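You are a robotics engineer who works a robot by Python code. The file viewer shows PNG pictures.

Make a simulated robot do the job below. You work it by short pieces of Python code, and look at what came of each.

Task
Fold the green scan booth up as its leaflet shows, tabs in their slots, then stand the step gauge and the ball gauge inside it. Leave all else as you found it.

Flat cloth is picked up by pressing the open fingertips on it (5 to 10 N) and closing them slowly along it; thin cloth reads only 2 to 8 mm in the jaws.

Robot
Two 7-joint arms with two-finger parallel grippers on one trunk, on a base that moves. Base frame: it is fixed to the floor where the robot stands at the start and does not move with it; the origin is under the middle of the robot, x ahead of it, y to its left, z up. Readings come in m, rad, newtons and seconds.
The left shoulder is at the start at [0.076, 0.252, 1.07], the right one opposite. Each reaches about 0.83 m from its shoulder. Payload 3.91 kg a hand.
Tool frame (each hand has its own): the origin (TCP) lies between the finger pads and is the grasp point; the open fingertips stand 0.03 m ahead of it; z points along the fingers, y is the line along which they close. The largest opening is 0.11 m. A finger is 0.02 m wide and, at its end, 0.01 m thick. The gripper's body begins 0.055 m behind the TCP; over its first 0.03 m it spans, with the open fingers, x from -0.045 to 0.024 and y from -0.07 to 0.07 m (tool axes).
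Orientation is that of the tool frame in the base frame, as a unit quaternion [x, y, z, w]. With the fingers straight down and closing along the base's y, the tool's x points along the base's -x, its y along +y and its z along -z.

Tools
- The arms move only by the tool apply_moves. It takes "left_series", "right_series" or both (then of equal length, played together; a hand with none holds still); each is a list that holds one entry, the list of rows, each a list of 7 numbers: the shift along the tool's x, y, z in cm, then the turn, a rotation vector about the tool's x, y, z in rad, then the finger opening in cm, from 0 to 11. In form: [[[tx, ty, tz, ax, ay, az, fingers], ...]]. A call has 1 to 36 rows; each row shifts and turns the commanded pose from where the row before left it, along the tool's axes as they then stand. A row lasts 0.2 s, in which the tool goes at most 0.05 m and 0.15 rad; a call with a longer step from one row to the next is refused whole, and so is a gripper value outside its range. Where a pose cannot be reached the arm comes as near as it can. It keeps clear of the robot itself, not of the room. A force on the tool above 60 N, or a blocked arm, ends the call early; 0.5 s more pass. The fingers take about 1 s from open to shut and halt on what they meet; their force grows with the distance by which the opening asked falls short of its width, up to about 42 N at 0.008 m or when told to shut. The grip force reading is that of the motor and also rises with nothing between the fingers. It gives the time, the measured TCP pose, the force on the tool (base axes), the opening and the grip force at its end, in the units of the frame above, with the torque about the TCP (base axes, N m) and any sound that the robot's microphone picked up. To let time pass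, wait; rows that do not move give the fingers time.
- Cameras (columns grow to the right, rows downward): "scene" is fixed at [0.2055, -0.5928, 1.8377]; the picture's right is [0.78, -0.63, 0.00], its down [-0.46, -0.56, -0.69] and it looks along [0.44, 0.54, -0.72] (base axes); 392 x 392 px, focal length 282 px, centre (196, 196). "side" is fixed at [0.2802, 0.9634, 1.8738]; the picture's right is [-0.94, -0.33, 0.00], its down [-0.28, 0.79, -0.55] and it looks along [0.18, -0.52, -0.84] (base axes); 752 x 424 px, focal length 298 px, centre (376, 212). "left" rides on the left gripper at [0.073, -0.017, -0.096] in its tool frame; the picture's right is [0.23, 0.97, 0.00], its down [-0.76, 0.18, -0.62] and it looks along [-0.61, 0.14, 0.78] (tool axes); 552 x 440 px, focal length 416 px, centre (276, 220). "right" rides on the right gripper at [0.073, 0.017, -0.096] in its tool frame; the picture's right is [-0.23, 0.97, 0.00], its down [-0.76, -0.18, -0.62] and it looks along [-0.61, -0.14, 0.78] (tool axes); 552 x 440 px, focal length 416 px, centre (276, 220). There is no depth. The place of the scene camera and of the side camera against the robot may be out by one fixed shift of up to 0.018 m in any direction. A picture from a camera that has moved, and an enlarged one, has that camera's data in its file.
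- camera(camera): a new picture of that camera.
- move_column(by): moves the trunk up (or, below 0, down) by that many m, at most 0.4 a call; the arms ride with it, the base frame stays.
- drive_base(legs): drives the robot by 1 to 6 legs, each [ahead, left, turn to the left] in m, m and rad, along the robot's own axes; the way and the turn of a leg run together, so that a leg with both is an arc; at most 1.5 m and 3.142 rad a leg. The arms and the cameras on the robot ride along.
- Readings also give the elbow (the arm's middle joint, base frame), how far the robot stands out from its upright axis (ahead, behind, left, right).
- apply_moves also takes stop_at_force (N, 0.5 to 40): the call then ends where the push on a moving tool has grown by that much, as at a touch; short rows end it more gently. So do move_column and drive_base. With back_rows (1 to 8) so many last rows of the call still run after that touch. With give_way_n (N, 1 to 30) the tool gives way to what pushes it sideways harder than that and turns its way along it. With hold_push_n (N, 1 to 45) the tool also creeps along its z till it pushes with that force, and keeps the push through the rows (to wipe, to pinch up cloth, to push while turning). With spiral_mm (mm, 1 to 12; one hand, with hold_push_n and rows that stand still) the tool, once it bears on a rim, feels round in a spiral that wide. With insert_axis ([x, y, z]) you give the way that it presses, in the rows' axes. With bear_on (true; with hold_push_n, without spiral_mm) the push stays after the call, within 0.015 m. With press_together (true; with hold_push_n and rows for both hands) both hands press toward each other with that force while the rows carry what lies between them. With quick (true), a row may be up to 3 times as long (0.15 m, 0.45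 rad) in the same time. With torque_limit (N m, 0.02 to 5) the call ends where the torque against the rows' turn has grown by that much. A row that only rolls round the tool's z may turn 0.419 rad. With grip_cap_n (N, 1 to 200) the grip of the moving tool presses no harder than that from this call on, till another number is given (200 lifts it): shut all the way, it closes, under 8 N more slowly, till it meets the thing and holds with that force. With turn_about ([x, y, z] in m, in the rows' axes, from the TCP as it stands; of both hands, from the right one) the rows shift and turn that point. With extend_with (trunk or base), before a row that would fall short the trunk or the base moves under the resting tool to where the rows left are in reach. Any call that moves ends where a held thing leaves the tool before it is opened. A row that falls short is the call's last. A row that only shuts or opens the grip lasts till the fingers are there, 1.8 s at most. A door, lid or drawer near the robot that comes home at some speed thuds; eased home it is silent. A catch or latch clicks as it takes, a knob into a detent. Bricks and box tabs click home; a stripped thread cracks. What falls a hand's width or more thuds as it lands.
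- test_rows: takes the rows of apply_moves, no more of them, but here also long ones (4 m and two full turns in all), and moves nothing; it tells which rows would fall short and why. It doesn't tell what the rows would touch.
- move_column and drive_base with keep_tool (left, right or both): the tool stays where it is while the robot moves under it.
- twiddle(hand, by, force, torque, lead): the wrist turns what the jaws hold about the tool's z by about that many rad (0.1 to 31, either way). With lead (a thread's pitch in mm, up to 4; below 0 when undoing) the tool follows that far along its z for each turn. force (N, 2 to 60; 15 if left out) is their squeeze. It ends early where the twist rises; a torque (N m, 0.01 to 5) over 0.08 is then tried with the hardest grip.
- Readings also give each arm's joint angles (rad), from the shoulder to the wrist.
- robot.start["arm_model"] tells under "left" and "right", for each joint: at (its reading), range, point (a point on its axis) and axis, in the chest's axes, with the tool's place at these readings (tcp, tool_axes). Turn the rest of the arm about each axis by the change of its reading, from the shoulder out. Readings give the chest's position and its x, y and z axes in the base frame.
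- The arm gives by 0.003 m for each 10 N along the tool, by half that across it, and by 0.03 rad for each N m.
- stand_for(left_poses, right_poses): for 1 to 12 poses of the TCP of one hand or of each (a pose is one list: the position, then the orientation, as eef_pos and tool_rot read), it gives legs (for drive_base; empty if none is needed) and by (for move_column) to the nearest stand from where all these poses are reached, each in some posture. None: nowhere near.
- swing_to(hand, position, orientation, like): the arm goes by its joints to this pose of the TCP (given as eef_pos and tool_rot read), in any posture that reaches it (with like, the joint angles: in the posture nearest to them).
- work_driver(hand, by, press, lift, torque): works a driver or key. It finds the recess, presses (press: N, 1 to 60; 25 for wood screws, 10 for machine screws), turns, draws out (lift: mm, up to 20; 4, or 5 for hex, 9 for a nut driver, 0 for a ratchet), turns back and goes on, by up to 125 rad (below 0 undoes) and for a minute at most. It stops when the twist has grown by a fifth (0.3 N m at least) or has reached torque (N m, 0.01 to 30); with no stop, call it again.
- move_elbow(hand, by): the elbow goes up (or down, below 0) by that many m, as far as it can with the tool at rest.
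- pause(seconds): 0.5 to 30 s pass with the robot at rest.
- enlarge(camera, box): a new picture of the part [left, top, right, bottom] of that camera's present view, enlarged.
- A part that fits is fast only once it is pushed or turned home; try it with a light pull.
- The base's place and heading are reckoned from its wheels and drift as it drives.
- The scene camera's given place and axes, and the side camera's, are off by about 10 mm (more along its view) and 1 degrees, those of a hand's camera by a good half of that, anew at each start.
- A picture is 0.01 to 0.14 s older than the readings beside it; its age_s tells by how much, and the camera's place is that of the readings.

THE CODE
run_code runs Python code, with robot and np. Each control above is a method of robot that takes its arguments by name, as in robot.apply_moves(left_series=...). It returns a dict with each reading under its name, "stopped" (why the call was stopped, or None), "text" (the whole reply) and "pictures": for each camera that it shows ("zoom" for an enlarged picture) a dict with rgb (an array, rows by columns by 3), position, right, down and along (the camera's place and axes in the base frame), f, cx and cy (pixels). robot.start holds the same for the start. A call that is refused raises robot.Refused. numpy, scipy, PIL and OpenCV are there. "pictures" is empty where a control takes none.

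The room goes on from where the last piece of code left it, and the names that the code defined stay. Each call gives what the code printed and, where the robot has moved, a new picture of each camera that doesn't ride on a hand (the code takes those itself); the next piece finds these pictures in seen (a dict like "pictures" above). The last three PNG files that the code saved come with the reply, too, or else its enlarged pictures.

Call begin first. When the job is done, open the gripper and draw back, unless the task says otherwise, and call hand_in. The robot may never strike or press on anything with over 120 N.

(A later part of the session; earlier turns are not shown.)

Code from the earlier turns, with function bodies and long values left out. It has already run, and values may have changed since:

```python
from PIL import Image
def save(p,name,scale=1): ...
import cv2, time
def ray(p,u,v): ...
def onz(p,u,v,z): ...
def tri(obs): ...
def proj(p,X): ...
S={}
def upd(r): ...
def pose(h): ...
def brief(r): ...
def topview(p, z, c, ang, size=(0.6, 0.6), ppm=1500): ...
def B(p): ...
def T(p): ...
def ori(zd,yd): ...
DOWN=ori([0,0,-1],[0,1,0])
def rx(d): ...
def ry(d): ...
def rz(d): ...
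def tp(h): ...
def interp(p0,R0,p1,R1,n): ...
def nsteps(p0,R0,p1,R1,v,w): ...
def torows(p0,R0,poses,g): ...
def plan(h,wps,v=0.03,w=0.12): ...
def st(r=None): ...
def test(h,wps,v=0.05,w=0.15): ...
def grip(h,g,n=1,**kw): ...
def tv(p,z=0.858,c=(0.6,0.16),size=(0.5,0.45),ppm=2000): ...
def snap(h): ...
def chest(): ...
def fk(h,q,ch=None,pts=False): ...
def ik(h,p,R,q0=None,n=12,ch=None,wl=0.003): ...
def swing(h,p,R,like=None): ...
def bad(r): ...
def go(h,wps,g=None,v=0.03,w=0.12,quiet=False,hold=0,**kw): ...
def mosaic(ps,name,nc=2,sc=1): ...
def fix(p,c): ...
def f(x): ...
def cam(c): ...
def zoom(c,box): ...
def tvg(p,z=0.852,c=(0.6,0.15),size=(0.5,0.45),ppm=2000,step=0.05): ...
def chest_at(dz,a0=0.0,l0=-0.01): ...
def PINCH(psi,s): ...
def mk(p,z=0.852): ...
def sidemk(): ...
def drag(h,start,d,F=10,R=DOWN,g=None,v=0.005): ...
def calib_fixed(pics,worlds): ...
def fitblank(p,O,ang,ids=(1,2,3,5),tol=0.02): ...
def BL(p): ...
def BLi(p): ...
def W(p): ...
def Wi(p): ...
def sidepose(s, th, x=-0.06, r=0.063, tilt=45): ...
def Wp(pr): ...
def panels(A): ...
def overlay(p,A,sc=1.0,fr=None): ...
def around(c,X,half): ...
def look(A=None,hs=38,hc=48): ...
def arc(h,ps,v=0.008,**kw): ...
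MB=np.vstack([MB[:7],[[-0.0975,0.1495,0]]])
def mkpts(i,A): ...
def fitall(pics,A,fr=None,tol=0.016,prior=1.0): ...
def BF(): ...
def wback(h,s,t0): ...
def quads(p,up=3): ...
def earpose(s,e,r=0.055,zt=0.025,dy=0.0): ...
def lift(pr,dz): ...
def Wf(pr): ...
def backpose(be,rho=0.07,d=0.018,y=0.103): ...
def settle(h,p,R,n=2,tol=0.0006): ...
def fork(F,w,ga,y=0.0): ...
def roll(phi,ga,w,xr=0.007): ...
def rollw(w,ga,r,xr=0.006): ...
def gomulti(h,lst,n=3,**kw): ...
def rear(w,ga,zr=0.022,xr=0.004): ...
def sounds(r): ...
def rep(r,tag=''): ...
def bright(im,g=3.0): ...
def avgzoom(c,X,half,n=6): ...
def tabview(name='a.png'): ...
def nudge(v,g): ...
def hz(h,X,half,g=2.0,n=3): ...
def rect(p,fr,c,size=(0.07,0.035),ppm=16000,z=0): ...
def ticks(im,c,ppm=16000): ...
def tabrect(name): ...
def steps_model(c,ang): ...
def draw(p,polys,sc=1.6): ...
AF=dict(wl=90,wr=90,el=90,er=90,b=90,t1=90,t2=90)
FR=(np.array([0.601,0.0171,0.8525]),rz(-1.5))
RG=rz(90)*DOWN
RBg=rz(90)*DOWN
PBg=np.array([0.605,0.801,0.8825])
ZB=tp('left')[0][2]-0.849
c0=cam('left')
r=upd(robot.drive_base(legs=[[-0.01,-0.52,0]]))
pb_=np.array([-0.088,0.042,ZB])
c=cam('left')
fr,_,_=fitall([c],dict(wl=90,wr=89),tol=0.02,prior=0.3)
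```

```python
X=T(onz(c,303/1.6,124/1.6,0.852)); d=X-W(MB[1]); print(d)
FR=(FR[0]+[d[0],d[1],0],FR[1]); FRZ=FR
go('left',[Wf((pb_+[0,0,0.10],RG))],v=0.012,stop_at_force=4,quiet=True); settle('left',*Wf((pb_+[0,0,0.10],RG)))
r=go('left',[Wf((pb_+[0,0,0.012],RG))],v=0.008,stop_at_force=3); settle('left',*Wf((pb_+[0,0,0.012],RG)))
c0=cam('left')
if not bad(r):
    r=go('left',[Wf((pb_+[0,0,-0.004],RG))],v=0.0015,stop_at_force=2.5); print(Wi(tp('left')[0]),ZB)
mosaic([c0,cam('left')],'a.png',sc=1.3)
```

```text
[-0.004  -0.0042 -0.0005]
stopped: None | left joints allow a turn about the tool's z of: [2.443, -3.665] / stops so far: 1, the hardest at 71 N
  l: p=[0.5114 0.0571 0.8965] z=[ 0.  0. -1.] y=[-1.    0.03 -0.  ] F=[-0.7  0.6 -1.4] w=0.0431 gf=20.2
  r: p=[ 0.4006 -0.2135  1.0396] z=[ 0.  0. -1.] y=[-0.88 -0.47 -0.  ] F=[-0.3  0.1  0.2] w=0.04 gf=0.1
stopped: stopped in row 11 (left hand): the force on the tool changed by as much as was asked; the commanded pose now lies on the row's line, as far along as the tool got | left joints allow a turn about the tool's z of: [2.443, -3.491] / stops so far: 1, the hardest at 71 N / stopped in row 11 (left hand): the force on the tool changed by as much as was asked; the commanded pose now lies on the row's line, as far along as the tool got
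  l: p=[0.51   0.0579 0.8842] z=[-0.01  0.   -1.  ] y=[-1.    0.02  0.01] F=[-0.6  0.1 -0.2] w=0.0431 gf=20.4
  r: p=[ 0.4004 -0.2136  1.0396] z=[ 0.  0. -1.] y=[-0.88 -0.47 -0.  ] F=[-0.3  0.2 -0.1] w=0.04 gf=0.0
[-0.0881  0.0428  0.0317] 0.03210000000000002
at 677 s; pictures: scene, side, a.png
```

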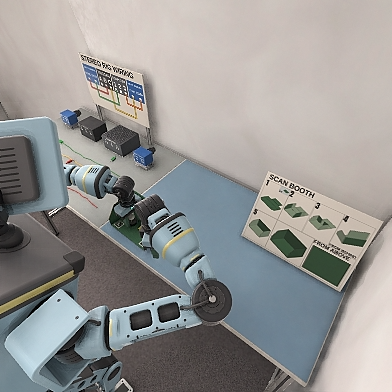

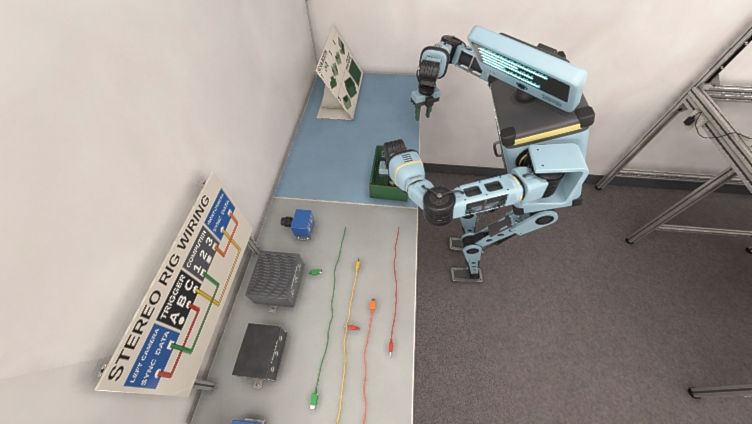

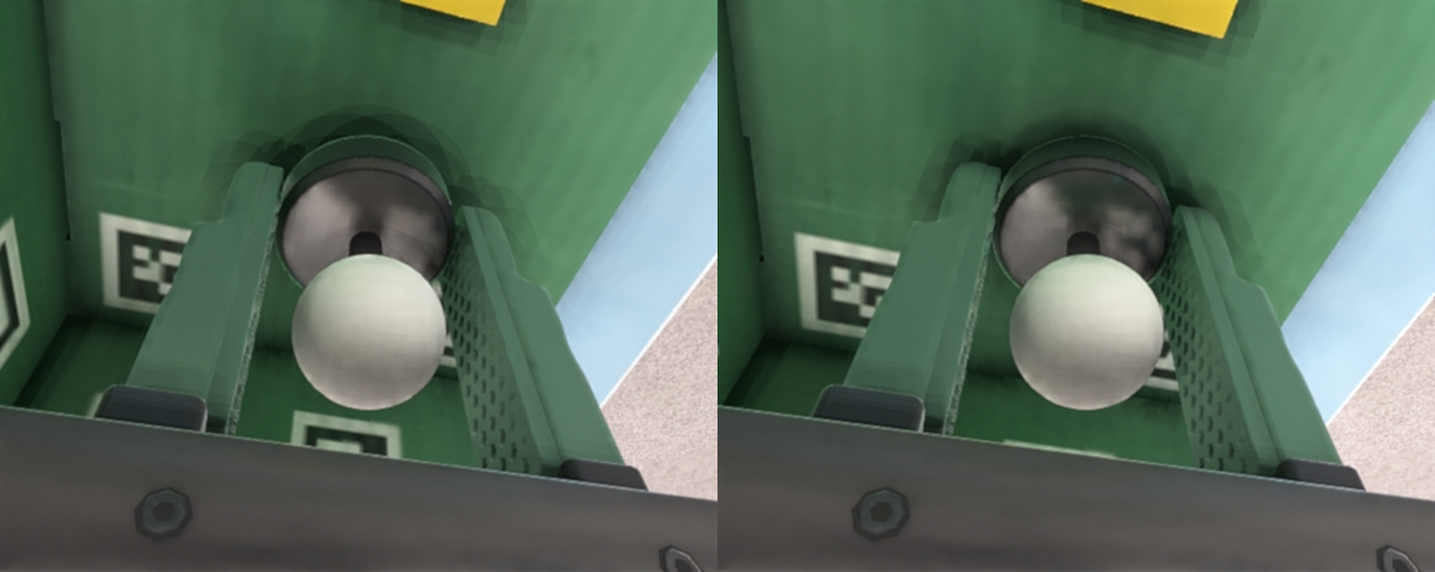

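```python
r=grip('left',6.0,4); st(r)
p,R=tp('left'); r=go('left',[(p+[0,0,0.16],R)],v=0.012,stop_at_force=4)
go('left',[Wf((np.array([-0.11,0,0.17]),DOWN))],g=11,stop_at_force=5)
c=cam('left'); fr,wl,wr=fitall([c],dict(wl=90,wr=89),tol=0.012,prior=0.3)
Image.fromarray(cv2.resize(c['rgb'][::-1,::-1],None,fx=1.7,fy=1.7,interpolation=cv2.INTER_CUBIC)).save('c.png')
mosaic([hz('left',W([-0.005,s*0.057,0.003]),42,g=1.8)[::-1,::-1] for s in(1,-1)],'b.png',sc=1.4)
```

```text
stopped: None | left joints allow a turn about the tool's z of: [2.443, -3.491] / stops so far: 1, the hardest at 71 N
  l: p=[0.51   0.0579 0.8843] z=[-0.01  0.   -1.  ] y=[-1.    0.02  0.01] F=[ 0.7 -0.1 -0.5] w=0.0599 gf=0.1
  r: p=[ 0.4005 -0.2136  1.0397] z=[ 0.  0. -1.] y=[-0.88 -0.47 -0.  ] F=[-0.3  0.5 -0.5] w=0.04 gf=0.0
stopped: None | left joints allow a turn about the tool's z of: [2.443, -3.491] / stops so far: 1, the hardest at 71 N
  l: p=[0.5101 0.0575 1.0457] z=[-0.01  0.   -1.  ] y=[-1.    0.02  0.01] F=[-0.  -0.9  0.6] w=0.0599 gf=0.0
  r: p=[ 0.4005 -0.2136  1.0397] z=[ 0.  0. -1.] y=[-0.88 -0.47 -0.  ] F=[-0.3 -0.5 -0.9] w=0.04 gf=0.2
stopped: None | left joints allow a turn about the tool's z of: [1.047, -4.887] / stops so far: 1, the hardest at 71 N
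  l: p=[0.4867 0.0157 1.0201] z=[-0. -0. -1.] y=[ 0.03  1.   -0.  ] F=[-0.4  0.7 -0.6] w=0.1097 gf=0.1
  r: p=[ 0.4005 -0.2136  1.0397] z=[ 0.  0. -1.] y=[-0.88 -0.47 -0.  ] F=[-0.   0.2  1. ] w=0.04 gf=0.0
ids [] dpos [0. 0. 0.] drot [0. 0. 0.] wl,wr [90. 89.] rms 0.0
at 688 s; pictures: scene, side, c.png, b.png
```

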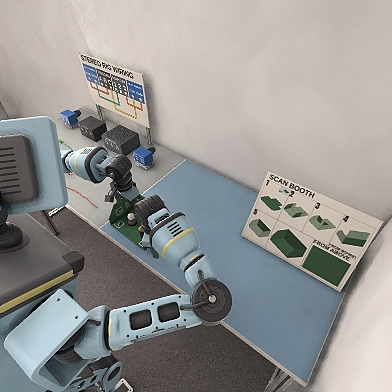

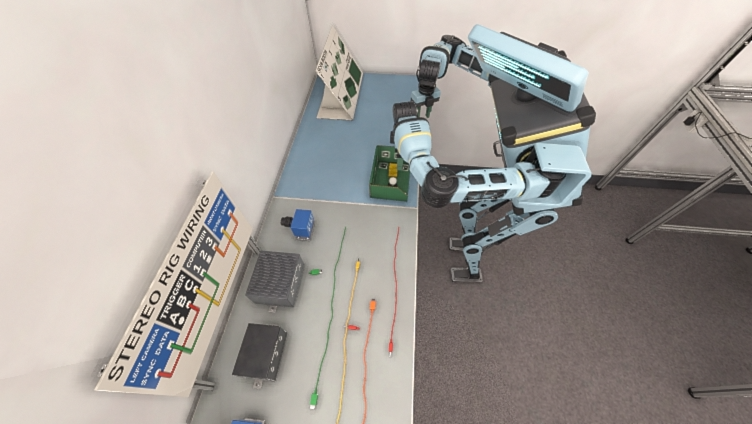

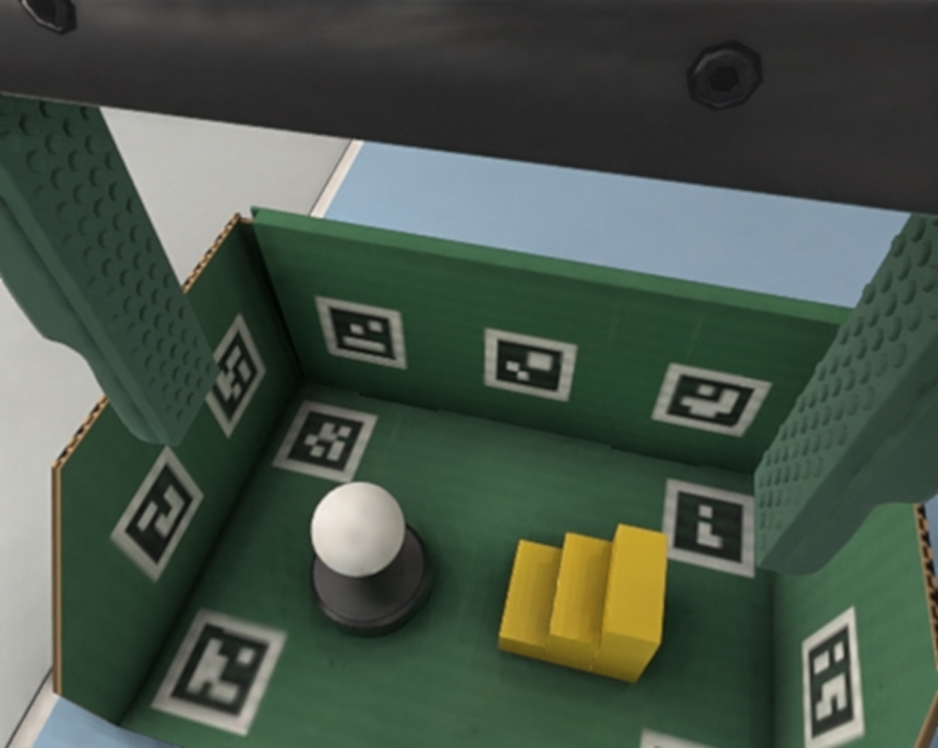

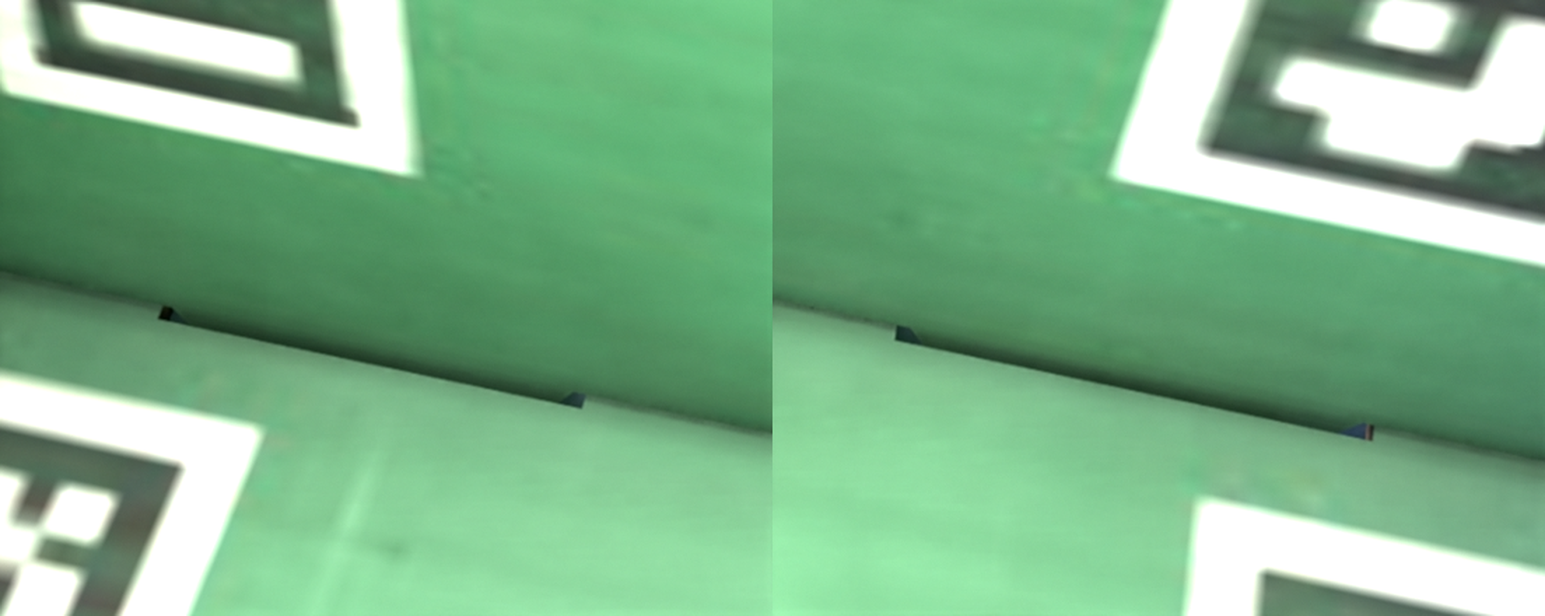

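```python
go('left',[([0.42,0.30,1.10],rz(40)*DOWN)],g=11,quiet=True)
grip('right',11,4)
r=upd(robot.drive_base(legs=[[-0.25,0,0]])); st(r)
r=upd(robot.pause(seconds=8)); st(r)
a,b=look(); fitall([a,b],dict(wl=90,wr=89),prior=0.3)
now=robot.camera(camera='side')['pictures']['side']['rgb'];old=robot.start['pictures']['side']['rgb']
mosaic([old[:,80:450],now[:,80:450]],'a.png',sc=2)
```

```text
stopped: None | stops so far: 1, the hardest at 71 N
  l: p=[0.1681 0.2984 1.1001] z=[-0.  0. -1.] y=[-0.64  0.77  0.  ] F=[-1.  -0.3 -0.3] w=0.1097 gf=0.1
  r: p=[ 0.1467 -0.2148  1.0403] z=[ 0.  0. -1.] y=[-0.89 -0.46 -0.  ] F=[-0.3 -0.7 -0.6] w=0.1102 gf=0.1
stopped: None | stops so far: 1, the hardest at 71 N
  l: p=[0.1684 0.2984 1.0998] z=[-0.  0. -1.] y=[-0.64  0.77  0.  ] F=[-0.2  0.   0.2] w=0.1097 gf=0.0
  r: p=[ 0.1469 -0.2148  1.04  ] z=[ 0.  0. -1.] y=[-0.89 -0.46 -0.  ] F=[ 0.1 -0.2 -0.6] w=0.1102 gf=0.1
ids [4, 6, 5, 2, 7] dpos [ 0.0043  0.0018 -0.0008] drot [ 0.4 -0.3 -1.3] wl,wr [89.1 88.9] rms 0.84
at 703 s; pictures: scene, side, s1.png, s2.png, a.png
```

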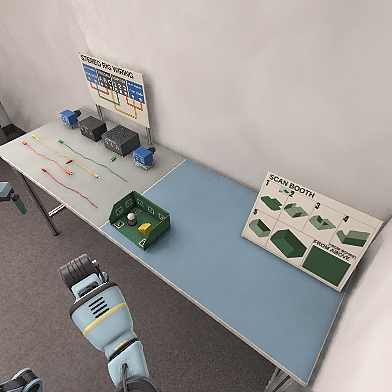

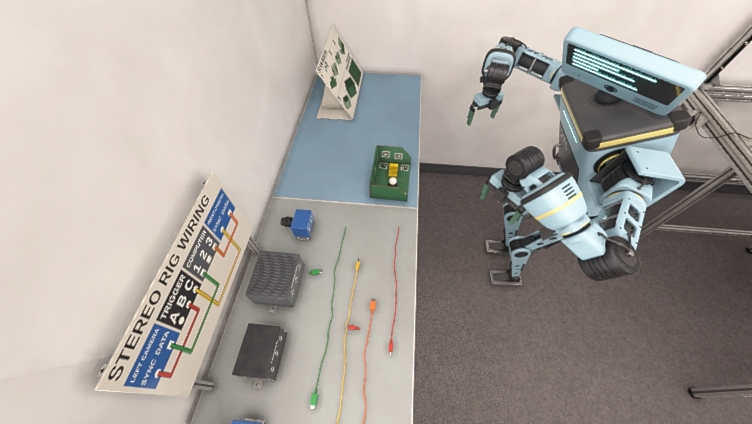

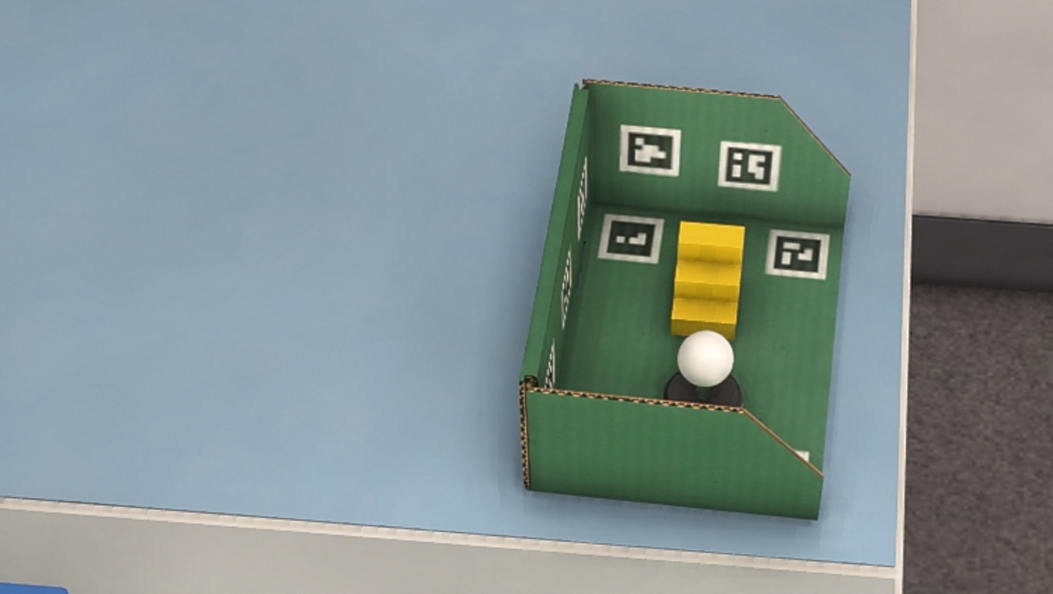

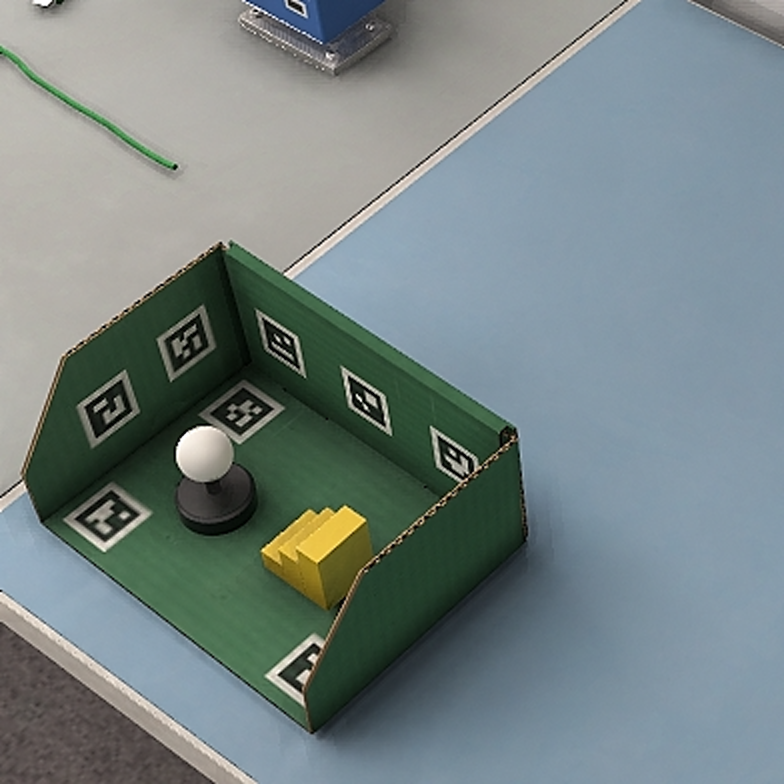

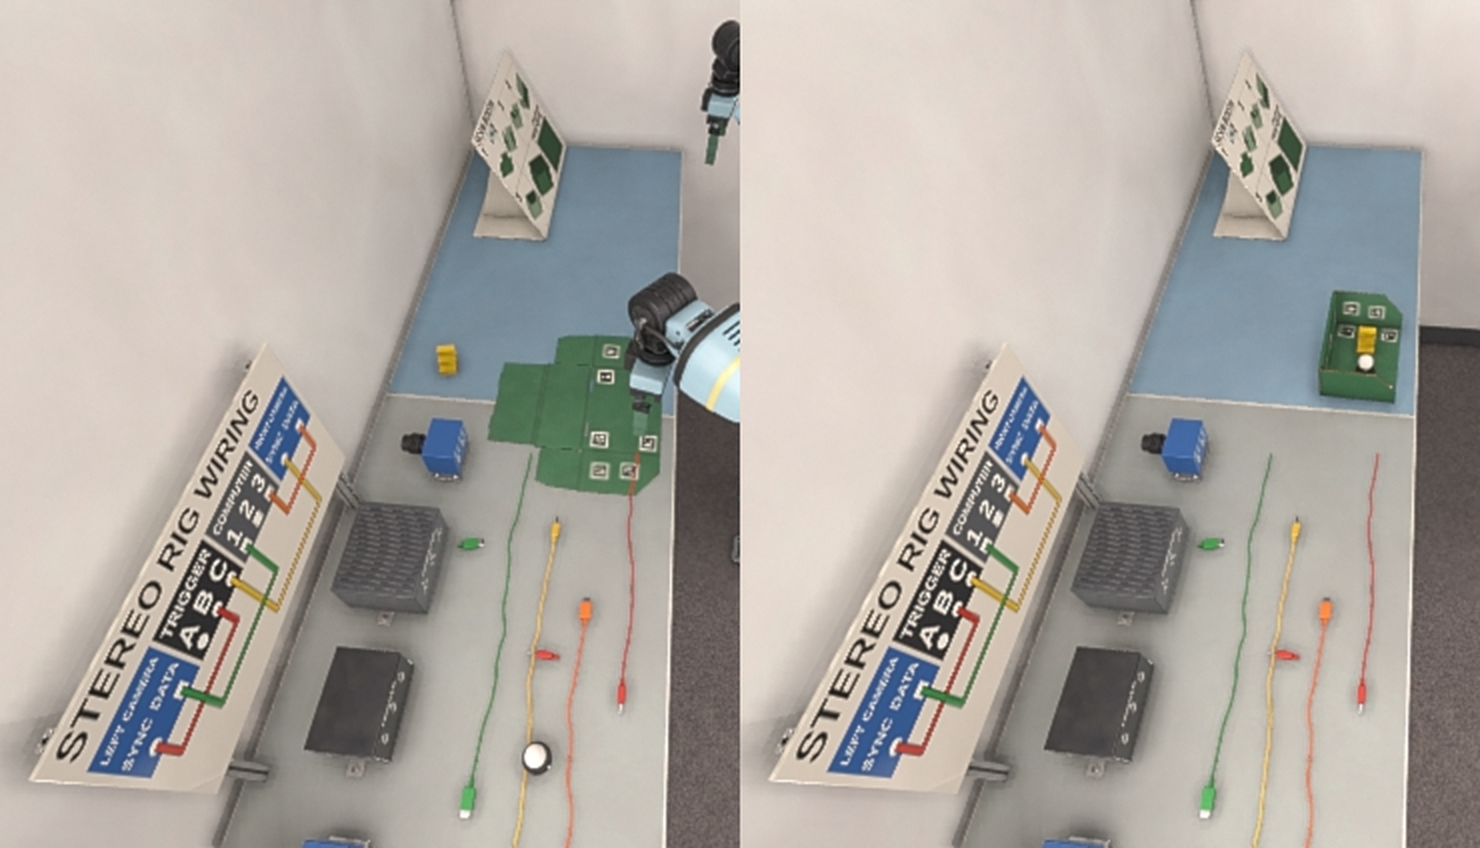

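Request:
hand_in()

```text
Handed in.
```

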